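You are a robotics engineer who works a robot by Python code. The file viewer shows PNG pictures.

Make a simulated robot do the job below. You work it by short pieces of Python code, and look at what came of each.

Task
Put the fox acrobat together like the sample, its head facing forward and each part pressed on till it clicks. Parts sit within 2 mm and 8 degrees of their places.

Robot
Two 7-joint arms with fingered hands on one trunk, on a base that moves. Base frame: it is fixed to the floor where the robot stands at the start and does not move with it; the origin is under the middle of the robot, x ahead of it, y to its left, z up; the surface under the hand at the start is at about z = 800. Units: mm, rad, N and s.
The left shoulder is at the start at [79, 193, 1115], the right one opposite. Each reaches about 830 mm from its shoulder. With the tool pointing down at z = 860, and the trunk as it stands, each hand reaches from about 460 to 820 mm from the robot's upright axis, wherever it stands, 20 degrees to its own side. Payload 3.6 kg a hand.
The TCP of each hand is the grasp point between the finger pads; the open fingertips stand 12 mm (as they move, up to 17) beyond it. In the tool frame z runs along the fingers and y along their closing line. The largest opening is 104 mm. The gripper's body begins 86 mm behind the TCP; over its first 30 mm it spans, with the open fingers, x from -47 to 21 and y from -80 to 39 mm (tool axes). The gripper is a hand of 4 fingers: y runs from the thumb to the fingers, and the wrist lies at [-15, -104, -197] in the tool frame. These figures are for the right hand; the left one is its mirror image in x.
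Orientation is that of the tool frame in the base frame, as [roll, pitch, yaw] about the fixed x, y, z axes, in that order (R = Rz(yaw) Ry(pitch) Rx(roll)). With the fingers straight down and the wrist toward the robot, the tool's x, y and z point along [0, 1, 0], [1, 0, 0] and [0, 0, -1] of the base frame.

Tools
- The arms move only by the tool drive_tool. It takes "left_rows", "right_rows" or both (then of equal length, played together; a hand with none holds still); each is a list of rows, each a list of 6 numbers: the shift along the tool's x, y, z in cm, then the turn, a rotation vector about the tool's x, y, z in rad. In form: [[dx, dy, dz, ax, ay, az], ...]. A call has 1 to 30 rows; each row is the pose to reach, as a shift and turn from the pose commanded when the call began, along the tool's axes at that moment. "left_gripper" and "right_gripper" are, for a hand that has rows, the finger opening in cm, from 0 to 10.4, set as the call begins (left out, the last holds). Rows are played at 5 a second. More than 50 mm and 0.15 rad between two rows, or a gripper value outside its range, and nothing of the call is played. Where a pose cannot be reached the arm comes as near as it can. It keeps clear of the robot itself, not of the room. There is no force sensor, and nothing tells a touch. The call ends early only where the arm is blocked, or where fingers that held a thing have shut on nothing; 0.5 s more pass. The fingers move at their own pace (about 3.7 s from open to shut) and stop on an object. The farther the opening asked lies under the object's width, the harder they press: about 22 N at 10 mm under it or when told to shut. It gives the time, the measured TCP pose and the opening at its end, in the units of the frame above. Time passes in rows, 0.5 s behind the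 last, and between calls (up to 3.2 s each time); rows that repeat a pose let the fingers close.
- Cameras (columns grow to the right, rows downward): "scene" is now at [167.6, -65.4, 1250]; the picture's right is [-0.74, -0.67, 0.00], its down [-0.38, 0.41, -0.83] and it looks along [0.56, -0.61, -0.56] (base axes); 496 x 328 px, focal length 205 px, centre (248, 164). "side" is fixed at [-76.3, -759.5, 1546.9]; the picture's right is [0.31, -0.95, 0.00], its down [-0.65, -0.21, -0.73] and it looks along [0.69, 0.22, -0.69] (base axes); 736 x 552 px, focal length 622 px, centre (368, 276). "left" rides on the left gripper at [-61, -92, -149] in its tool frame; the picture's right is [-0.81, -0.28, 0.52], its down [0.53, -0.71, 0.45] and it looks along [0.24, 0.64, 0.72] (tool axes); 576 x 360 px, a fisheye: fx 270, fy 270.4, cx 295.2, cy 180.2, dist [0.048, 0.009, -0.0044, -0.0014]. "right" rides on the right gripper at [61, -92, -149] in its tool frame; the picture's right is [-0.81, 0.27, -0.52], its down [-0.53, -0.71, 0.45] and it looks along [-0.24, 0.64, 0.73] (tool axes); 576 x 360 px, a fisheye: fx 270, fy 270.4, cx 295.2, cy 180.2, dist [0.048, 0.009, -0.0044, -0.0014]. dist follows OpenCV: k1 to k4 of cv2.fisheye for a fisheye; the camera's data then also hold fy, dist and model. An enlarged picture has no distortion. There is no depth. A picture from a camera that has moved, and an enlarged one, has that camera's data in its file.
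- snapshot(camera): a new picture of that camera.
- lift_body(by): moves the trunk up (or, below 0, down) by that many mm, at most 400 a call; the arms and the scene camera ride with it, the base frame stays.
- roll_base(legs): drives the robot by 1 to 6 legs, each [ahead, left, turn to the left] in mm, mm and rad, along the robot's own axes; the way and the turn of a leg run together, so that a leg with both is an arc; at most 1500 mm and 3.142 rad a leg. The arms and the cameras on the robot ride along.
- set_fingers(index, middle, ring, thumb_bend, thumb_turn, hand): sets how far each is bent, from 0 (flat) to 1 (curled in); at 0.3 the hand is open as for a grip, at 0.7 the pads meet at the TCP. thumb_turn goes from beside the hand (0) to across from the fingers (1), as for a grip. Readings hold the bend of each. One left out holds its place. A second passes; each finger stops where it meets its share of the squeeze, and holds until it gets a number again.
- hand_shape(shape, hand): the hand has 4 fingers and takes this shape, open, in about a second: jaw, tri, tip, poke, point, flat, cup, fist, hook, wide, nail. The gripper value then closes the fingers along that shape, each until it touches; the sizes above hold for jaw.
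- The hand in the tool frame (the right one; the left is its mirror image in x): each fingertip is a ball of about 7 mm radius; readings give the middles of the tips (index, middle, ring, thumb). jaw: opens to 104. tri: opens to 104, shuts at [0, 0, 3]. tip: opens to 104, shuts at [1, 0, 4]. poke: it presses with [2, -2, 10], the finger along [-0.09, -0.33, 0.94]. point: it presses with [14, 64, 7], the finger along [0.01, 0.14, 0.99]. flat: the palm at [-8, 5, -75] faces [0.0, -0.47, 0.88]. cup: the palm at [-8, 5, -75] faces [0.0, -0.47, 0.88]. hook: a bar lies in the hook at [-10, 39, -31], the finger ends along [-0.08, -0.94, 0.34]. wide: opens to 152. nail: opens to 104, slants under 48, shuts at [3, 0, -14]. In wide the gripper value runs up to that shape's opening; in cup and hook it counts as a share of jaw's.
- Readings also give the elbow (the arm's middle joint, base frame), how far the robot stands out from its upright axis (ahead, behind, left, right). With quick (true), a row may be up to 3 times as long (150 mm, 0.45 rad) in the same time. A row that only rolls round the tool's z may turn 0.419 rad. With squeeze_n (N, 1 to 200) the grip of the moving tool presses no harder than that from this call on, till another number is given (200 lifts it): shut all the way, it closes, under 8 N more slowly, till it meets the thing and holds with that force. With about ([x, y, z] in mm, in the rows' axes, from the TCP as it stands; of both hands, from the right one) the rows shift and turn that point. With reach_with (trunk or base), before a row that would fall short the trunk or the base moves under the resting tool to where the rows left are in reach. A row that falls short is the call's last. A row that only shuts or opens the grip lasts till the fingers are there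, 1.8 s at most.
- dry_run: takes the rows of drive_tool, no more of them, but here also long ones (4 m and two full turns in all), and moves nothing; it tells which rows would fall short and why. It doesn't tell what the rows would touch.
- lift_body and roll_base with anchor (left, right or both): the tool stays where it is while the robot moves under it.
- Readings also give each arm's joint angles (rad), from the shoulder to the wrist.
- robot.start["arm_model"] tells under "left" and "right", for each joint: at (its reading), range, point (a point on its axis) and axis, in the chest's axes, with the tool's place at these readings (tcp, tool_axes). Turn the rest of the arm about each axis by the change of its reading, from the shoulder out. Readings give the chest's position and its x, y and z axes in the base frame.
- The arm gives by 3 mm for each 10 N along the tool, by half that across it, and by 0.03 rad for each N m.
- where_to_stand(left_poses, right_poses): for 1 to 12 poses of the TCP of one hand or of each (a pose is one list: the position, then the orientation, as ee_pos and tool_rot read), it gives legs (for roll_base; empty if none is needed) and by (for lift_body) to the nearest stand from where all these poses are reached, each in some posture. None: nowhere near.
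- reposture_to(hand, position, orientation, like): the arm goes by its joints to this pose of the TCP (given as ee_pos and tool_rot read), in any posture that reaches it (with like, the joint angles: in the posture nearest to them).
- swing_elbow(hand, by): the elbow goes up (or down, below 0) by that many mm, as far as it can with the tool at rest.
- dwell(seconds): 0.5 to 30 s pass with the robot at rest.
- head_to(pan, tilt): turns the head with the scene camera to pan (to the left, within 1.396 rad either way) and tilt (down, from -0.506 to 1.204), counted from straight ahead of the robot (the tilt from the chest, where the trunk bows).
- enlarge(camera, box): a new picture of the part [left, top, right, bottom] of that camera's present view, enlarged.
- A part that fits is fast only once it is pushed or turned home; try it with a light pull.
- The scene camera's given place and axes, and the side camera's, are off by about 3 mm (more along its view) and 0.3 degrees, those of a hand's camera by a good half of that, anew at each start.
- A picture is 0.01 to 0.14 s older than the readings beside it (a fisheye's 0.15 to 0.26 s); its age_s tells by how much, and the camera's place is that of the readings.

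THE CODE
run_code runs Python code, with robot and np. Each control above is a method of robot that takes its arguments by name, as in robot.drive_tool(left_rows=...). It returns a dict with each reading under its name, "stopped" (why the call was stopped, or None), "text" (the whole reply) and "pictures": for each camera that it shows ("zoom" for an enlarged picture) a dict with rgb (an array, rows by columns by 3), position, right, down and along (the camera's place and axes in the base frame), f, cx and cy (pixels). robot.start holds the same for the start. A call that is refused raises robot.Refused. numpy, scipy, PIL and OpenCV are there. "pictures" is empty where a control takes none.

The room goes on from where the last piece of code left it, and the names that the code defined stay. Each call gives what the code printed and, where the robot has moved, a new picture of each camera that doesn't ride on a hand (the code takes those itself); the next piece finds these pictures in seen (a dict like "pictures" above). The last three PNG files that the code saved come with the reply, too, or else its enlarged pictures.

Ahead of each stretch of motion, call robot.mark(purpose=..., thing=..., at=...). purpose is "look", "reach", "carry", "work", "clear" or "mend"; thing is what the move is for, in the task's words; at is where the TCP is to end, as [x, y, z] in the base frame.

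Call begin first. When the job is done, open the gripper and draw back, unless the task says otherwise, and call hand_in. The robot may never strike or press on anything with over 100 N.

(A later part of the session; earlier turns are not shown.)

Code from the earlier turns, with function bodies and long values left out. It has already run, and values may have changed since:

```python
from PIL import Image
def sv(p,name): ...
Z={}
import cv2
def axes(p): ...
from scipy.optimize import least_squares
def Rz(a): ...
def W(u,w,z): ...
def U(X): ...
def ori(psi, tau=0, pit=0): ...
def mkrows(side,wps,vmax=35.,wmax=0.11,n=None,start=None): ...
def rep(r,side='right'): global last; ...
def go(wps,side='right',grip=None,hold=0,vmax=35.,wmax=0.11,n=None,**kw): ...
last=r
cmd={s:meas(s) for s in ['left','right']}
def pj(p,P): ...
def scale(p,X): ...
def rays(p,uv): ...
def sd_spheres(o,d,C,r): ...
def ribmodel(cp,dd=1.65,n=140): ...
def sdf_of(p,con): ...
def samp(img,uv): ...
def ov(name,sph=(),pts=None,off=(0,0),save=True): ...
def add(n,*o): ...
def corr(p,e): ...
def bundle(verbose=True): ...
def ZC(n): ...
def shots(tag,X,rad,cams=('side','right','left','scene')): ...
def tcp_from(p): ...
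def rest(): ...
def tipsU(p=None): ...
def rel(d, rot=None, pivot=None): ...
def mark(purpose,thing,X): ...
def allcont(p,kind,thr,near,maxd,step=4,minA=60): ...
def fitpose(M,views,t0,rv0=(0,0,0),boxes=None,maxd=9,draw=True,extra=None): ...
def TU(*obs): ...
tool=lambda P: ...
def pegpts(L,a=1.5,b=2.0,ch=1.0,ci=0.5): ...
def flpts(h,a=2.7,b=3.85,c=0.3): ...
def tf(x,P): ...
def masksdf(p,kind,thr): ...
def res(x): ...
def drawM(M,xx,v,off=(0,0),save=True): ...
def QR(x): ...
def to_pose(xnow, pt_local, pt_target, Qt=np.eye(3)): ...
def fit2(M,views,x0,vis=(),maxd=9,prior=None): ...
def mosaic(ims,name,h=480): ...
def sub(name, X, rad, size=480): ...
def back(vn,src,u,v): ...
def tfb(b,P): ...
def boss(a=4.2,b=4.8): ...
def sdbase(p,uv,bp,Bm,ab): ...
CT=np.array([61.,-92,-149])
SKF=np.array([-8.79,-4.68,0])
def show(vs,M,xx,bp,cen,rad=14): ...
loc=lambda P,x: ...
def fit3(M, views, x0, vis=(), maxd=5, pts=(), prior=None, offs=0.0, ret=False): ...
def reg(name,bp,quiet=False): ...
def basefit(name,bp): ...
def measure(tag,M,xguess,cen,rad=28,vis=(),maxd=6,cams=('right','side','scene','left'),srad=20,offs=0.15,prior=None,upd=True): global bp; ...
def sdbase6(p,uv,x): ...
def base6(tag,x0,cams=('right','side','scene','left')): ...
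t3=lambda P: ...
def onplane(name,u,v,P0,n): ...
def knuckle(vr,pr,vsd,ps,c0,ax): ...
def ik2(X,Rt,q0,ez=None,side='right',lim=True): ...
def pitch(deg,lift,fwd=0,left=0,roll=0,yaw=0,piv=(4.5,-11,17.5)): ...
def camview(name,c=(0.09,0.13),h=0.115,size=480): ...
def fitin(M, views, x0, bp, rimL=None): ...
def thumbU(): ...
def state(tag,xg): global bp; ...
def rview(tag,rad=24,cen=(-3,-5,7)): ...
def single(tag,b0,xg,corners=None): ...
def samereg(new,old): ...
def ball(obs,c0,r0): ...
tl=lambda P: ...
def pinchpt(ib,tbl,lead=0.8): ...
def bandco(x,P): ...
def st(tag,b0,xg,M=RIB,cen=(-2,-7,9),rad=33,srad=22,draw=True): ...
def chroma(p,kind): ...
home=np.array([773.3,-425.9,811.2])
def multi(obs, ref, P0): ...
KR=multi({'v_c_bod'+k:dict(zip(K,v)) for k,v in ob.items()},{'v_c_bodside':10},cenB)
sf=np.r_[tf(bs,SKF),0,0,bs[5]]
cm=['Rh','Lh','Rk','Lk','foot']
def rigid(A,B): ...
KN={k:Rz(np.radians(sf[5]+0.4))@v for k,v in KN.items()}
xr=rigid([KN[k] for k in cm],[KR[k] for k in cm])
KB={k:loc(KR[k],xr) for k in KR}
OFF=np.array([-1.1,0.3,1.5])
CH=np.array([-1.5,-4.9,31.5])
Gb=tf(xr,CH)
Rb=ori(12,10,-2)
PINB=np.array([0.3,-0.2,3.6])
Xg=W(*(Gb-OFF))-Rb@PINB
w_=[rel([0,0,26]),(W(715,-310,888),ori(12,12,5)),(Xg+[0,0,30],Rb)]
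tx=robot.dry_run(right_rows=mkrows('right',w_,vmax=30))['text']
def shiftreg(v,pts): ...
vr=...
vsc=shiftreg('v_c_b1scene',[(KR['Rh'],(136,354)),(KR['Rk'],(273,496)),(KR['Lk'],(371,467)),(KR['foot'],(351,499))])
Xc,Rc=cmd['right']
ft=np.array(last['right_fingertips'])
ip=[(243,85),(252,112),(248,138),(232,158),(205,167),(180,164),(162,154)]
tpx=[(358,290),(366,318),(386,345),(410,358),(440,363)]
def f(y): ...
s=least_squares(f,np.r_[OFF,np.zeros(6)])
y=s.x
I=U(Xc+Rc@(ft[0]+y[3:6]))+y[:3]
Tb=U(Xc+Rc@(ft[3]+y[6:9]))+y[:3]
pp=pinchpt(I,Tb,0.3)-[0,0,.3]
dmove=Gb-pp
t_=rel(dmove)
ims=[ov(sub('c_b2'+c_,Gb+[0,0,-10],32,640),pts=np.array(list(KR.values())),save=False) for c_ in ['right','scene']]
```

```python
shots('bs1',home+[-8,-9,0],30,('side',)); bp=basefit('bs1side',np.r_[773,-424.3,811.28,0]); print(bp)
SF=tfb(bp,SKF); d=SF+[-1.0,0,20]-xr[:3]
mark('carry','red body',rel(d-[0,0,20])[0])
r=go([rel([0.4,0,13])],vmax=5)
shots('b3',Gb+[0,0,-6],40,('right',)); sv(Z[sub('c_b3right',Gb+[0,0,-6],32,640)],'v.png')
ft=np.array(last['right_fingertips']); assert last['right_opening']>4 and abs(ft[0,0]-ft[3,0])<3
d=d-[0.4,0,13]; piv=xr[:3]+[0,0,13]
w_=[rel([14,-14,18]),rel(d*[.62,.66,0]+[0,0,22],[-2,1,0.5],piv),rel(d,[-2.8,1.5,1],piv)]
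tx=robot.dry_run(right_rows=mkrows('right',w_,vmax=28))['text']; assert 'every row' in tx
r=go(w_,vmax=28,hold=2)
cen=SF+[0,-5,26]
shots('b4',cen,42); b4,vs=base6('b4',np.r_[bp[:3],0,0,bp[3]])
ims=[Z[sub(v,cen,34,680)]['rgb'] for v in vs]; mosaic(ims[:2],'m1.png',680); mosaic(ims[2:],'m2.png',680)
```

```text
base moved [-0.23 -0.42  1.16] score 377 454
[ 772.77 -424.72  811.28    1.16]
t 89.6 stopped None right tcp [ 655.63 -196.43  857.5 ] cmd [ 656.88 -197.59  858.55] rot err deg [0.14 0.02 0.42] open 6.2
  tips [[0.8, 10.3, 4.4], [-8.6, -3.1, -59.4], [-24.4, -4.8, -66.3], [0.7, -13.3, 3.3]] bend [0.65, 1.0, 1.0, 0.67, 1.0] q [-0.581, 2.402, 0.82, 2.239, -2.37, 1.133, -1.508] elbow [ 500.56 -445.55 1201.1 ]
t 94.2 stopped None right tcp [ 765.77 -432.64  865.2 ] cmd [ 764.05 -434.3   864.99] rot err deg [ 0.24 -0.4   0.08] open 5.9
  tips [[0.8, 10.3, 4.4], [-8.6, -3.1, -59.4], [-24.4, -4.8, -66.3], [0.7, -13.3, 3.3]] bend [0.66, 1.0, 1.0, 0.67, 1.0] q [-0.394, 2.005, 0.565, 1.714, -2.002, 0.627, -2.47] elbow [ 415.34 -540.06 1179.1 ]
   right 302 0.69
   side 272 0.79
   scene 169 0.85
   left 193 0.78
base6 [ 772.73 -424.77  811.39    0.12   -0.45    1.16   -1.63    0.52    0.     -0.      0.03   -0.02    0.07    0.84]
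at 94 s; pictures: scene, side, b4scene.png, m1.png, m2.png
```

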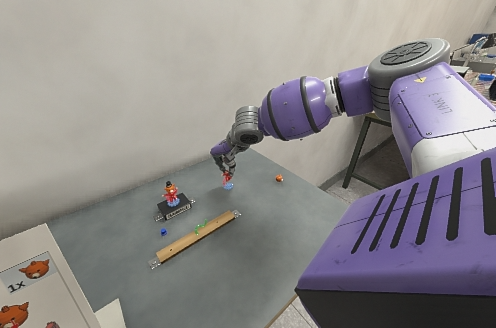

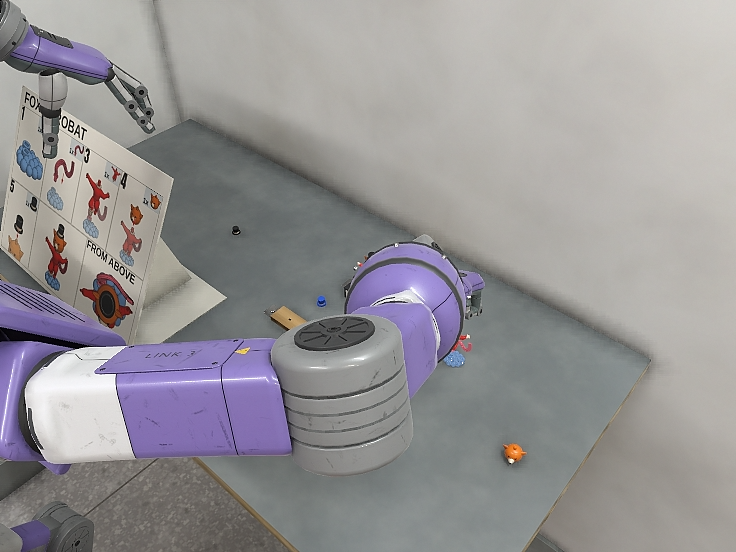

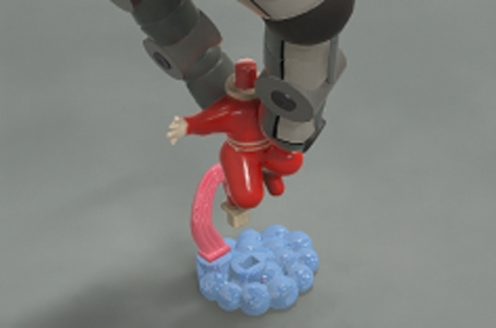

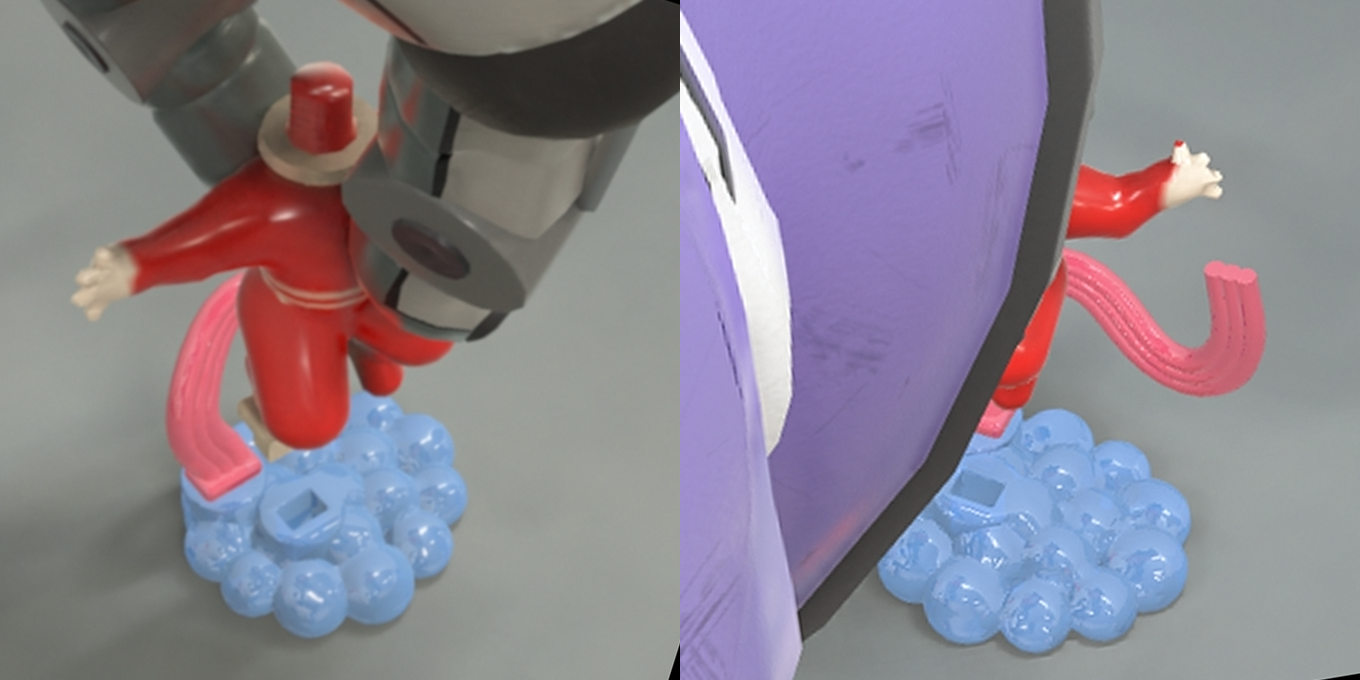

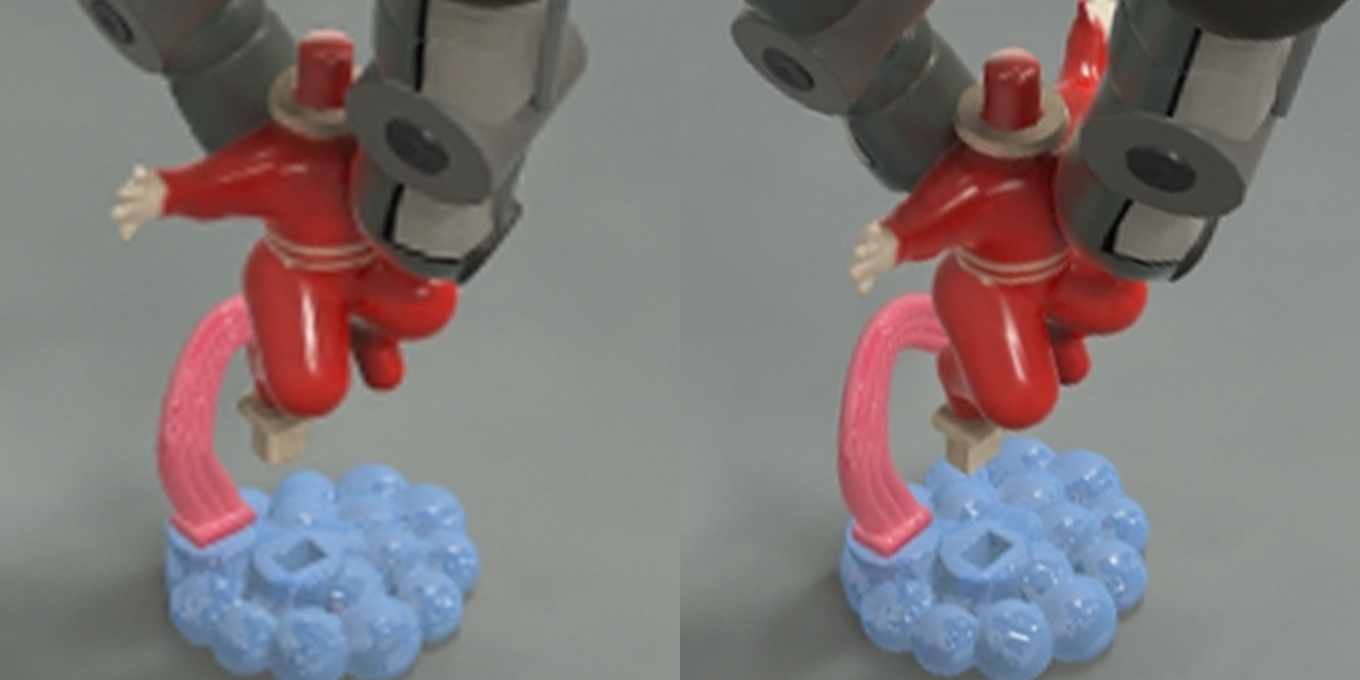

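```python
KB.update({'pFL':np.array([-1.5,2.1,-4.7]),'pBL':np.array([1.5,2.1,-4.7]),'pFR':np.array([-1.5,-2.1,-4.7]),'pBR':np.array([1.5,-2.1,-4.7])})
def kfit(obs,x0,free_peg=True):
    def f(y):
        o=[]
        for v,d in obs.items():
            P=np.array([KB[k]+(y[6:9] if k[0]=='p' else 0) for k in d]); o.append(((pj(Z[v],tf(y,P))-np.array(list(d.values())))/scale(Z[v],x0[:3])).ravel())
        return np.r_[np.concatenate(o),y[6:9]*(0.2 if free_peg else 100)]
    s=least_squares(f,np.r_[x0,0,0,0],loss='soft_l1',f_scale=.3); print('pose',s.x[:6],'peg shift',s.x[6:],'rms',np.std(s.fun).round(2),'max',np.abs(s.fun).max().round(2)); return s.x
obs={'v_r_b4right':dict(neck=(322,80),collar=(319,135),Rh=(106,279),Rk=(306,407),foot=(380,374)),
'v_r_b4side':dict(Lh=(512,176),foot=(330,388)),
'v_r_b4scene':dict(neck=(327,41),collar=(322,97),Rh=(141,200),Rk=(311,377),Lk=(417,298),foot=(383,370),pFL=(270,467),pBL=(251,447),pFR=(306,451)),
'v_r_b4left':dict(neck=(333,61),collar=(331,112),Rh=(194,254),Rk=(339,389),Lk=(428,296),foot=(390,365),pFL=(289,475),pBL=(266,459),pFR=(318,451))}
y4=kfit(obs,np.r_[SF+[0,0,20],0,0,0]); print(tf(y4,y4[6:9])-SF)
```

```text
pose [ 762.95 -426.71  832.25    0.04   -1.02    0.69] peg shift [ 0.08  0.03 -0.24] rms 0.19 max 0.49
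[-1.03  2.9  20.73]
at 94 s; pictures: none, as the robot has not moved
```

```python
for k in ['pFL','pBL','pFR','pBR']: KB[k]=KB[k]+y4[6:9]
PO=y4[6:9].copy(); BT=PO+[0,0,-5.7]
t_=to_pose(y4[:6],BT,SF+[0,0,2.0],Rz(np.radians(bp[3]))); mark('carry','red body',t_[0]-[0,0,7])
r=robot.swing_elbow(hand='right',by=48); rep(r)
r=go([t_],vmax=5,hold=2)
cen=SF+[0,-5,18]
shots('b5',cen,38); b5,vs=base6('b5',b4)
xg=np.r_[SF+[0,0,2.0]-BT,0,0,bp[3]]
def kshow(vs,xg,cen,rad,size=680):
    ims=[]
    for v in vs:
        n=sub(v,cen,rad,size); im=Z[n]['rgb'].copy()
        if xg is not None:
            for q in pj(Z[n],tf(xg,np.array(list(KB.values())))): cv2.circle(im,tuple(q.astype(int)),1,(0,255,0),-1)
        ims.append(im)
    mosaic(ims[:2],'m1.png',size); mosaic(ims[2:],'m2.png',size)
kshow(vs,xg,SF+[0,-2,8],15)
```

```text
t 95.2 stopped None right tcp [ 765.71 -432.77  864.9 ] cmd [ 764.05 -434.3   864.99] rot err deg [-0.22 -0.16  0.12] open 5.9
  tips [[0.8, 10.3, 4.4], [-8.6, -3.1, -59.4], [-24.4, -4.8, -66.3], [0.7, -13.3, 3.3]] bend [0.66, 1.0, 1.0, 0.67, 1.0] q [-0.236, 2.204, 0.23, 1.712, -1.97, 0.426, -2.297] elbow [ 433.97 -509.88 1229.7 ]
t 96.4 stopped None right tcp [ 766.83 -434.69  852.3 ] cmd [ 765.72 -437.15  851.93] rot err deg [-0.2  -0.31  0.1 ] open 5.9
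  tips [[0.8, 10.3, 4.4], [-8.6, -3.1, -59.4], [-24.4, -4.8, -66.3], [0.7, -13.3, 3.3]] bend [0.66, 1.0, 1.0, 0.67, 1.0] q [-0.283, 2.215, 0.237, 1.681, -1.96, 0.398, -2.311] elbow [ 439.43 -507.39 1222.3 ]
   right 373 0.6
   side 351 0.75
   scene 207 0.65
   left 211 0.61
base6 [ 772.72 -424.75  811.47    0.4    -0.38    1.28   -1.3     0.42    0.     -0.      0.06    0.03    0.08    0.81]
at 96 s; pictures: scene, side, b5scene.png, m1.png, m2.png
```

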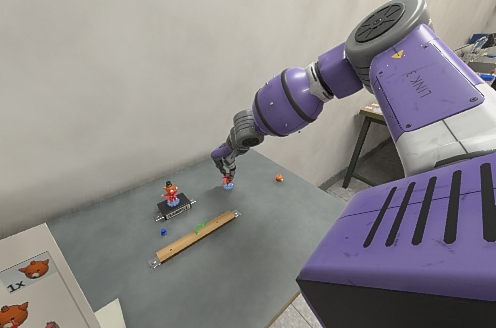

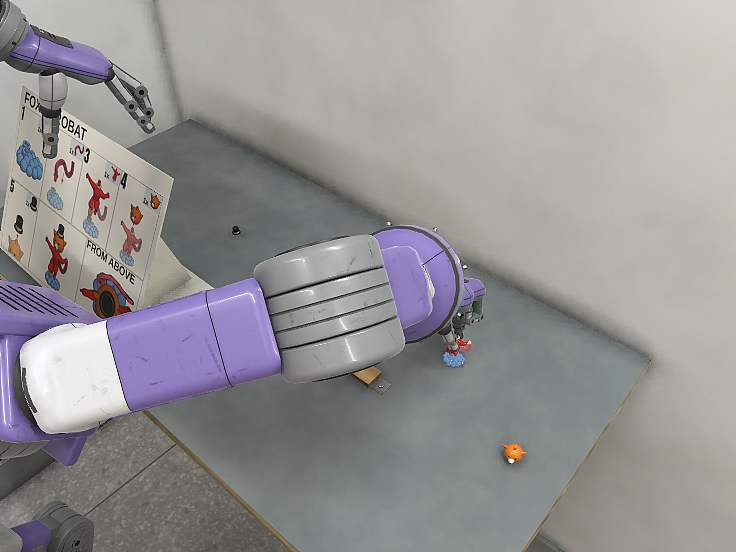

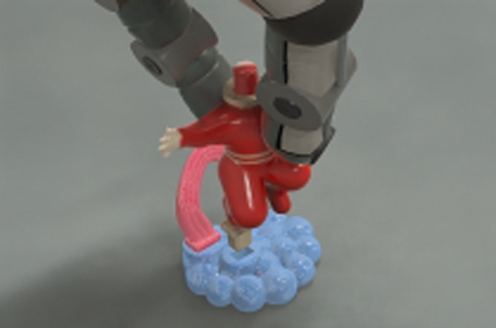

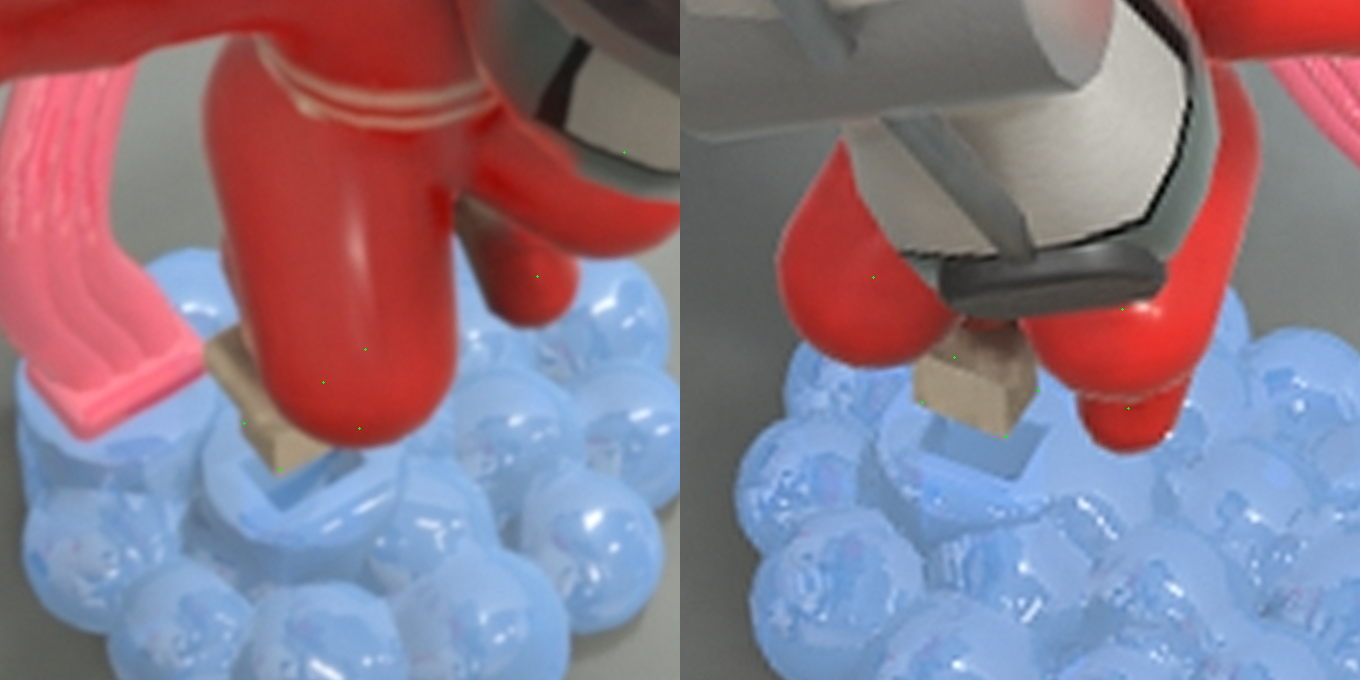

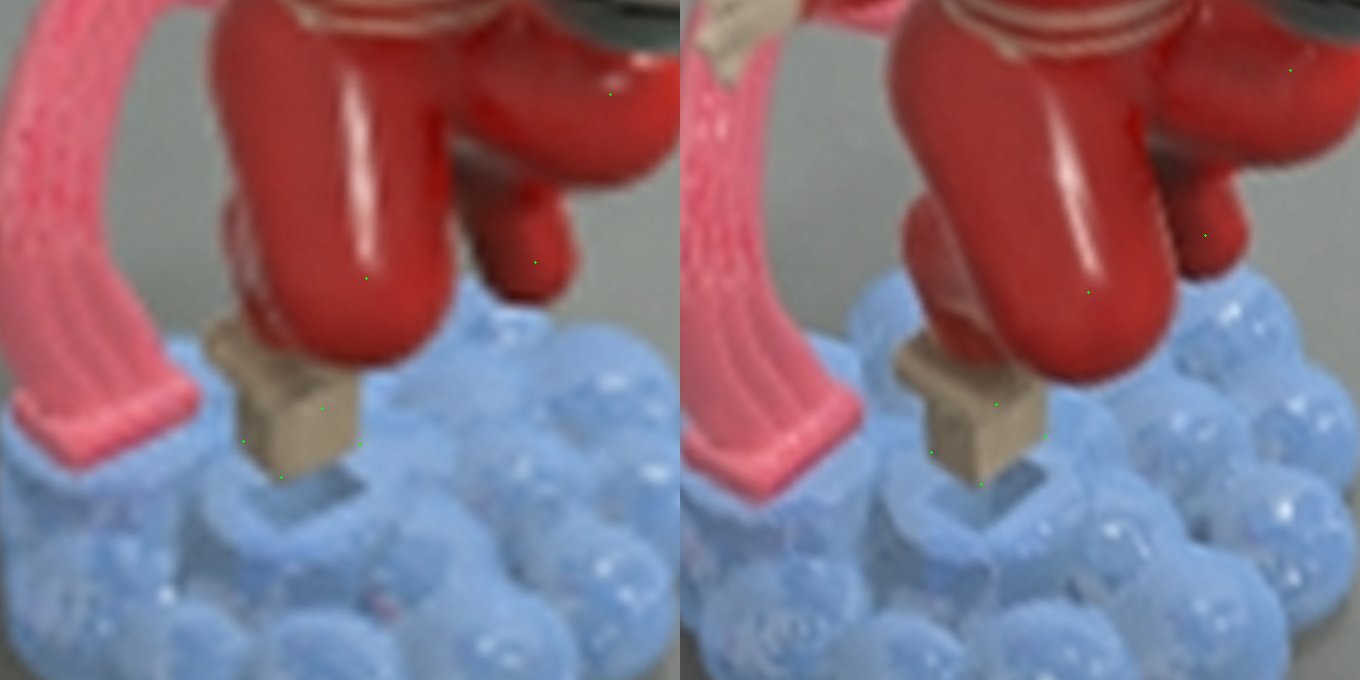

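```python
print(xg, KB, PO, BT, SF)
print(U(cmd['right'][0]) if isinstance(cmd['right'],(list,tuple)) else cmd['right'])
```

```text
[ 763.99 -429.61  819.22    0.      0.      1.16] {'Lh': array([  6.05, -24.51,  34.32]), 'Lk': array([ -7.64, -10.99,  14.98]), 'Rh': array([-5.1 , 19.39, 38.26]), 'Rk': array([-7.2 ,  1.46,  9.98]), 'collar': array([-0.15, -4.97, 37.37]), 'foot': array([-4.13, -9.51,  3.88]), 'neck': array([ 0.01, -4.9 , 43.79]), 'pFL': array([-1.42,  2.13, -4.94]), 'pBL': array([ 1.58,  2.13, -4.94]), 'pFR': array([-1.42, -2.07, -4.94]), 'pBR': array([ 1.58, -2.07, -4.94])} [ 0.08  0.03 -0.24] [ 0.08  0.03 -5.94] [ 764.08 -429.58  811.28]
[ 765.72 -437.15  851.93]
at 96 s; pictures: none, as the robot has not moved
```

```python
tgt=rel([0,-0.15,-6.3])
mark('carry','red body',tgt[0])
r=go([tgt],hold=2,n=3)
xg2=xg.copy(); xg2[:3]+=[0,-0.15,-6.3]
shots('b7',[768,-428,822],42)
bb,vs=base6('b7',b5)
kshow(vs,xg2,[765,-431,825],30)
```

```text
t 97.5 stopped None right tcp [ 766.57 -435.88  847.2 ] cmd [ 765.72 -437.3   845.63] rot err deg [ 0.03 -0.08  0.29] open 5.9
  tips [[0.8, 10.3, 4.4], [-8.6, -3.1, -59.4], [-24.4, -4.8, -66.3], [0.7, -13.3, 3.3]] bend [0.66, 1.0, 1.0, 0.67, 1.0] q [-0.302, 2.218, 0.239, 1.667, -1.951, 0.382, -2.316] elbow [ 443.44 -504.53 1218.8 ]
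   right 364 0.55
   side 310 0.75
   scene 187 0.59
   left 221 0.6
base6 [ 772.31 -425.38  811.66    0.11   -0.76    0.77   -0.85    0.45    0.     -0.      0.04   -0.02    0.22    0.71]
at 98 s; pictures: scene, side, b7scene.png, m1.png, m2.png
```

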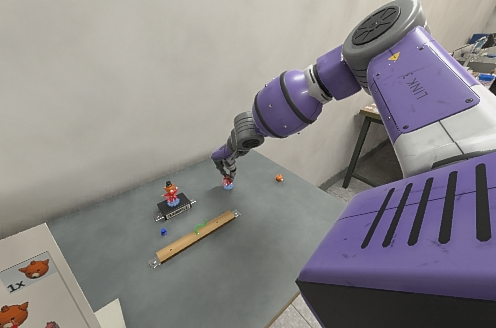

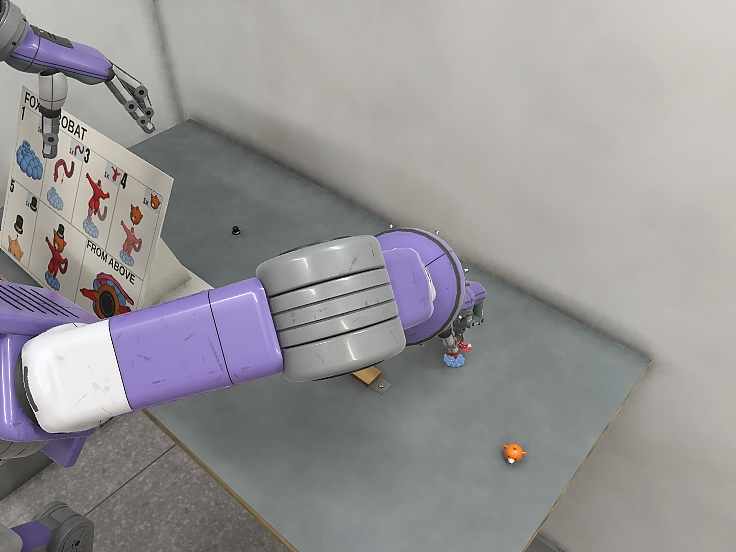

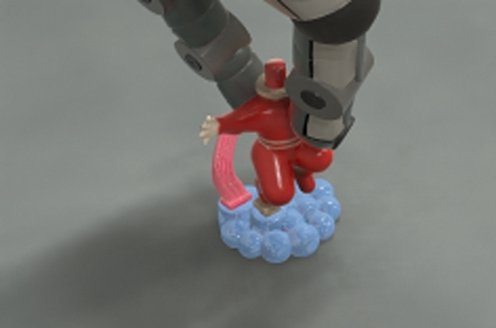

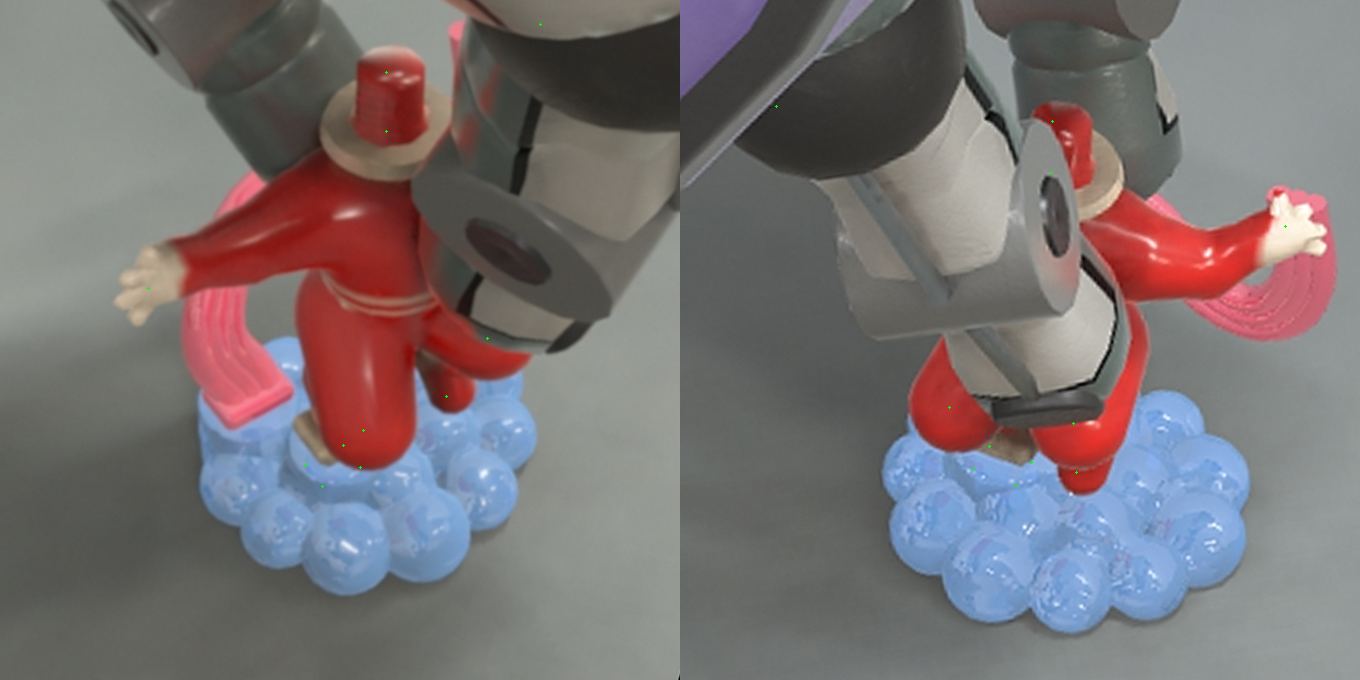

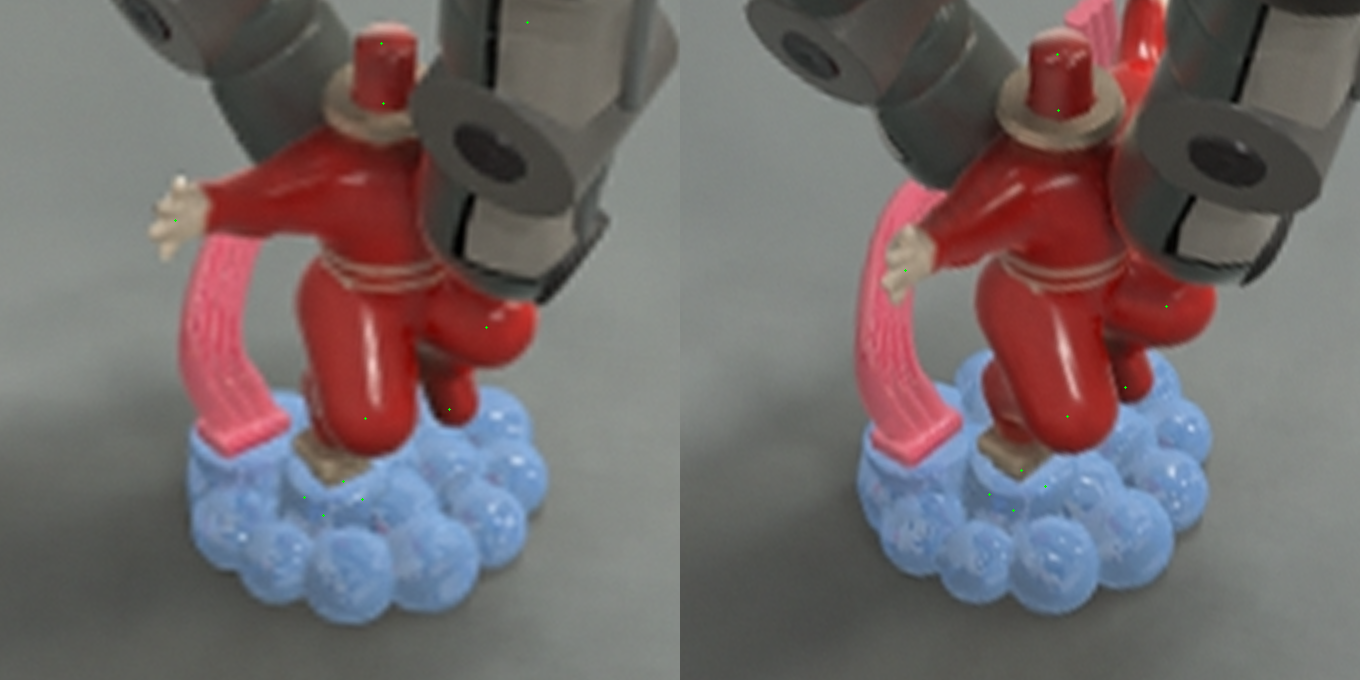

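```python
z_un=U(cmd['right'][0]).copy(); m_un=U(rest()[0]); print(m_un)
tgt=rel([0,0,-5.5])
mark('work','red body',tgt[0])
r=go([tgt],hold=2,n=4,grip=0,squeeze_n=10)
print(U(rest()[0])-m_un)
shots('b8',[768,-428,822],42)
bb,vs=base6('b8',bb)
xs=np.r_[tf(bb,SKF),bb[3:]]
kshow(vs,xs,[765,-431,825],30)
```

```text
[ 765.4  -435.02  847.02]
t 98.8 stopped None right tcp [ 766.46 -434.3   844.1 ] cmd [ 765.72 -437.3   840.13] rot err deg [ 0.13 -0.23  0.16] open 6.5
  tips [[1.2, 10.2, 4.3], [-8.6, -3.1, -59.4], [-24.4, -4.8, -66.3], [1.2, -12.6, 3.5]] bend [0.66, 1.0, 1.0, 0.67, 1.0] q [-0.314, 2.213, 0.25, 1.669, -1.979, 0.384, -2.293] elbow [ 444.41 -502.18 1218.1 ]
[ 0.91  1.29 -3.22]
   right 352 0.53
   side 311 0.73
   scene 197 0.57
   left 219 0.58
base6 [ 773.35 -424.42  811.4     0.11   -0.52   -1.88   -1.29    1.02    0.     -0.      0.04   -0.01    0.11    0.74]
at 99 s; pictures: scene, side, b8scene.png, m1.png, m2.png
```

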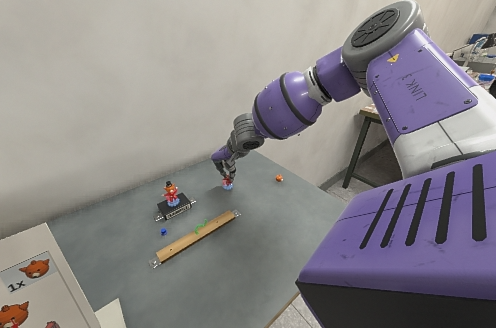

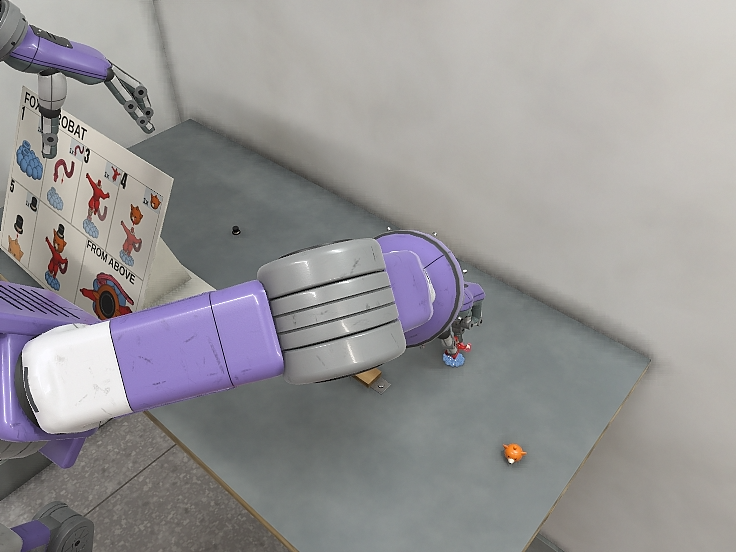

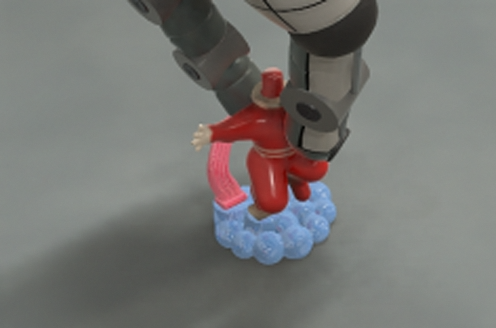

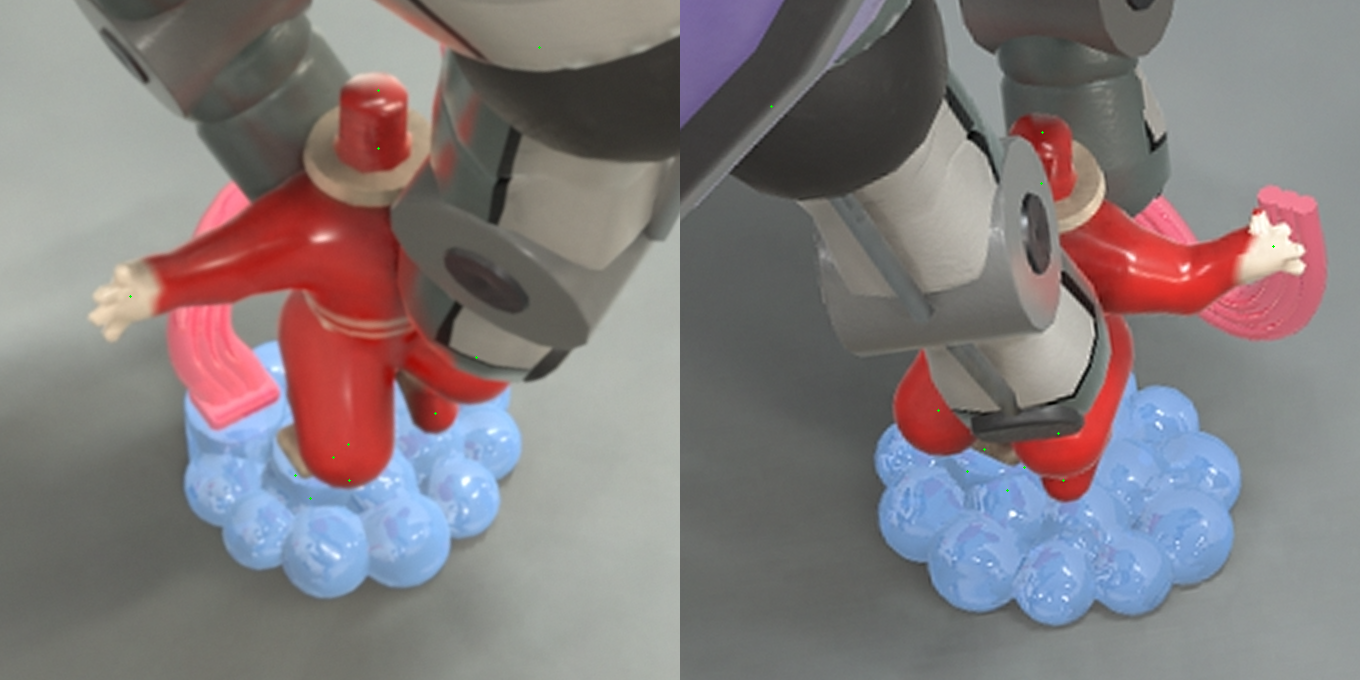

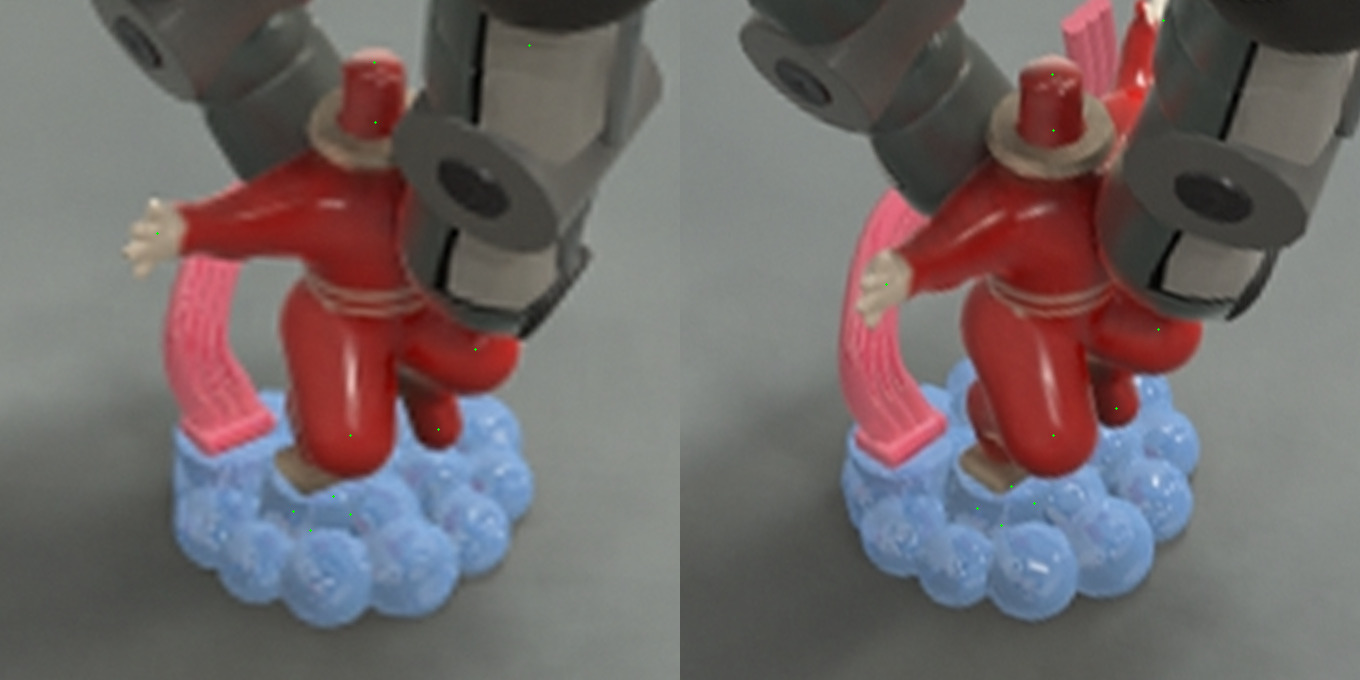

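```python
ims=[]
for t in ('b7','b8'):
    row=[]
    for c in ('right','scene','left'):
        n=sub('r_'+t+c,[766,-428,813],11,450); row.append(Z[n]['rgb'])
    ims.append(np.hstack(row))
Image.fromarray(np.vstack(ims)).save('m1.png')
print([k for k in Z if 'smp' in k])
```

```text
['smpside', 'c_smpside', 'smpright', 'c_smpright', 'smpleft', 'c_smpleft', 'smpscene', 'c_smpscene', 'r_smpright', 'r_smpside', 'r_smpscene', 'r_smpleft', 'v_r_smpright', 'v_r_smpside', 'v_r_smpscene', 'v_r_smpleft']
at 99 s; pictures: m1.png
```

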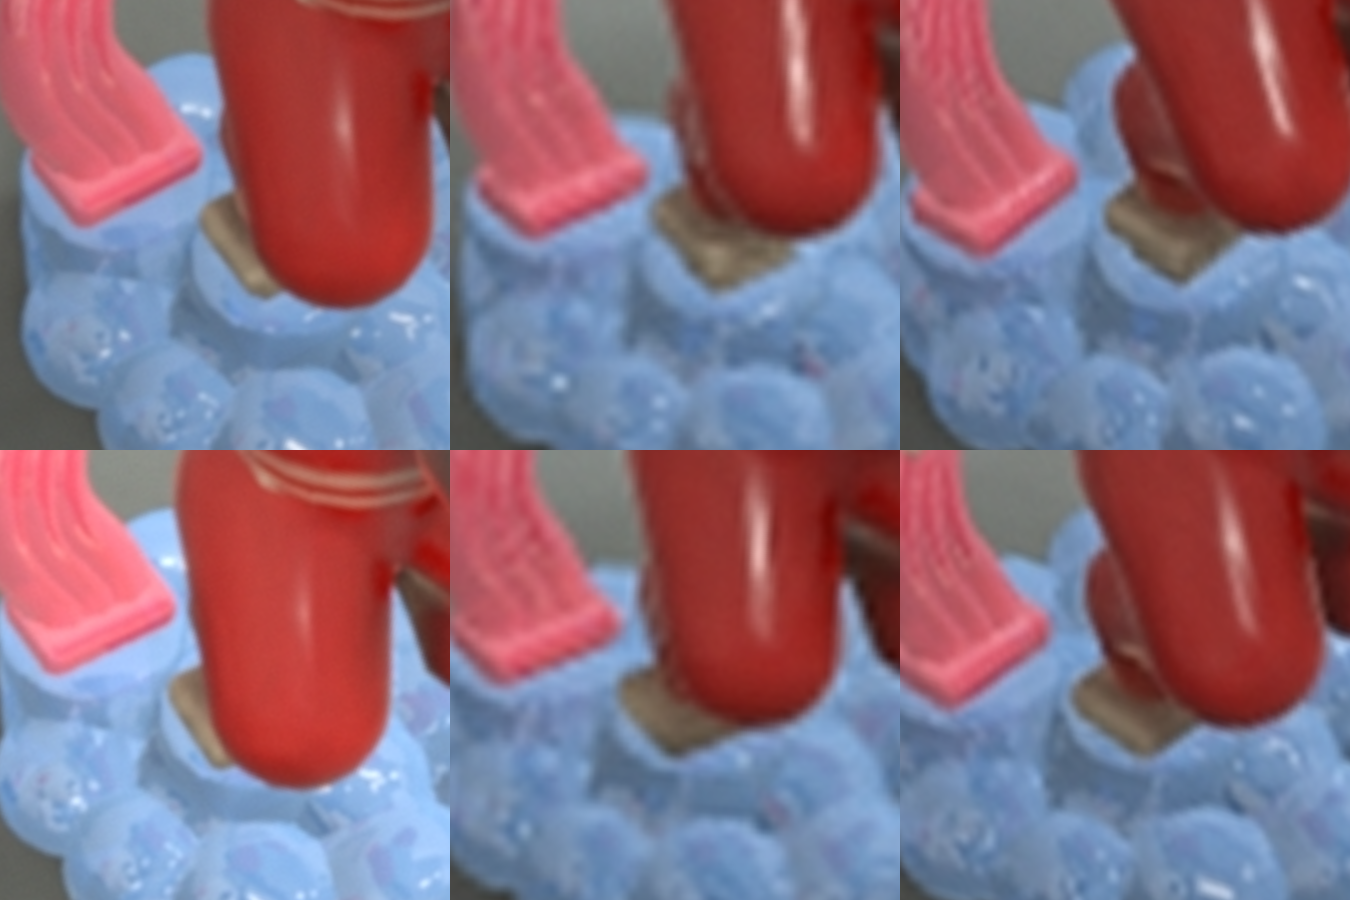

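```python
b8=bb.copy()
tgt=rel([0,0,5.5])
mark('work','red body',tgt[0])
r=go([tgt],hold=2,n=3)
shots('b9',[768,-428,824],42)
bb,vs=base6('b9',b8+[-1,-1,2.5,0,0,0])
xs=np.r_[tf(bb,SKF),bb[3:]]
kshow(vs,xs,[765,-431,825],30)
```

```text
t 99.9 stopped None right tcp [ 765.27 -435.88  846.  ] cmd [ 765.72 -437.3   845.63] rot err deg [ 0.15 -0.06  0.23] open 6.4
  tips [[1.2, 10.2, 4.3], [-8.6, -3.1, -59.4], [-24.4, -4.8, -66.3], [1.2, -12.6, 3.5]] bend [0.66, 1.0, 1.0, 0.67, 1.0] q [-0.302, 2.217, 0.239, 1.67, -1.958, 0.384, -2.309] elbow [ 444.04 -506.23 1219.1 ]
   right 361 0.52
   side 312 0.73
   scene 204 0.57
   left 218 0.59
base6 [ 772.84 -425.35  812.69    0.64   -0.9    -1.46   -1.75    0.44    0.     -0.      0.02    0.02    0.61    0.57]
at 100 s; pictures: scene, side, b9scene.png, m1.png, m2.png
```

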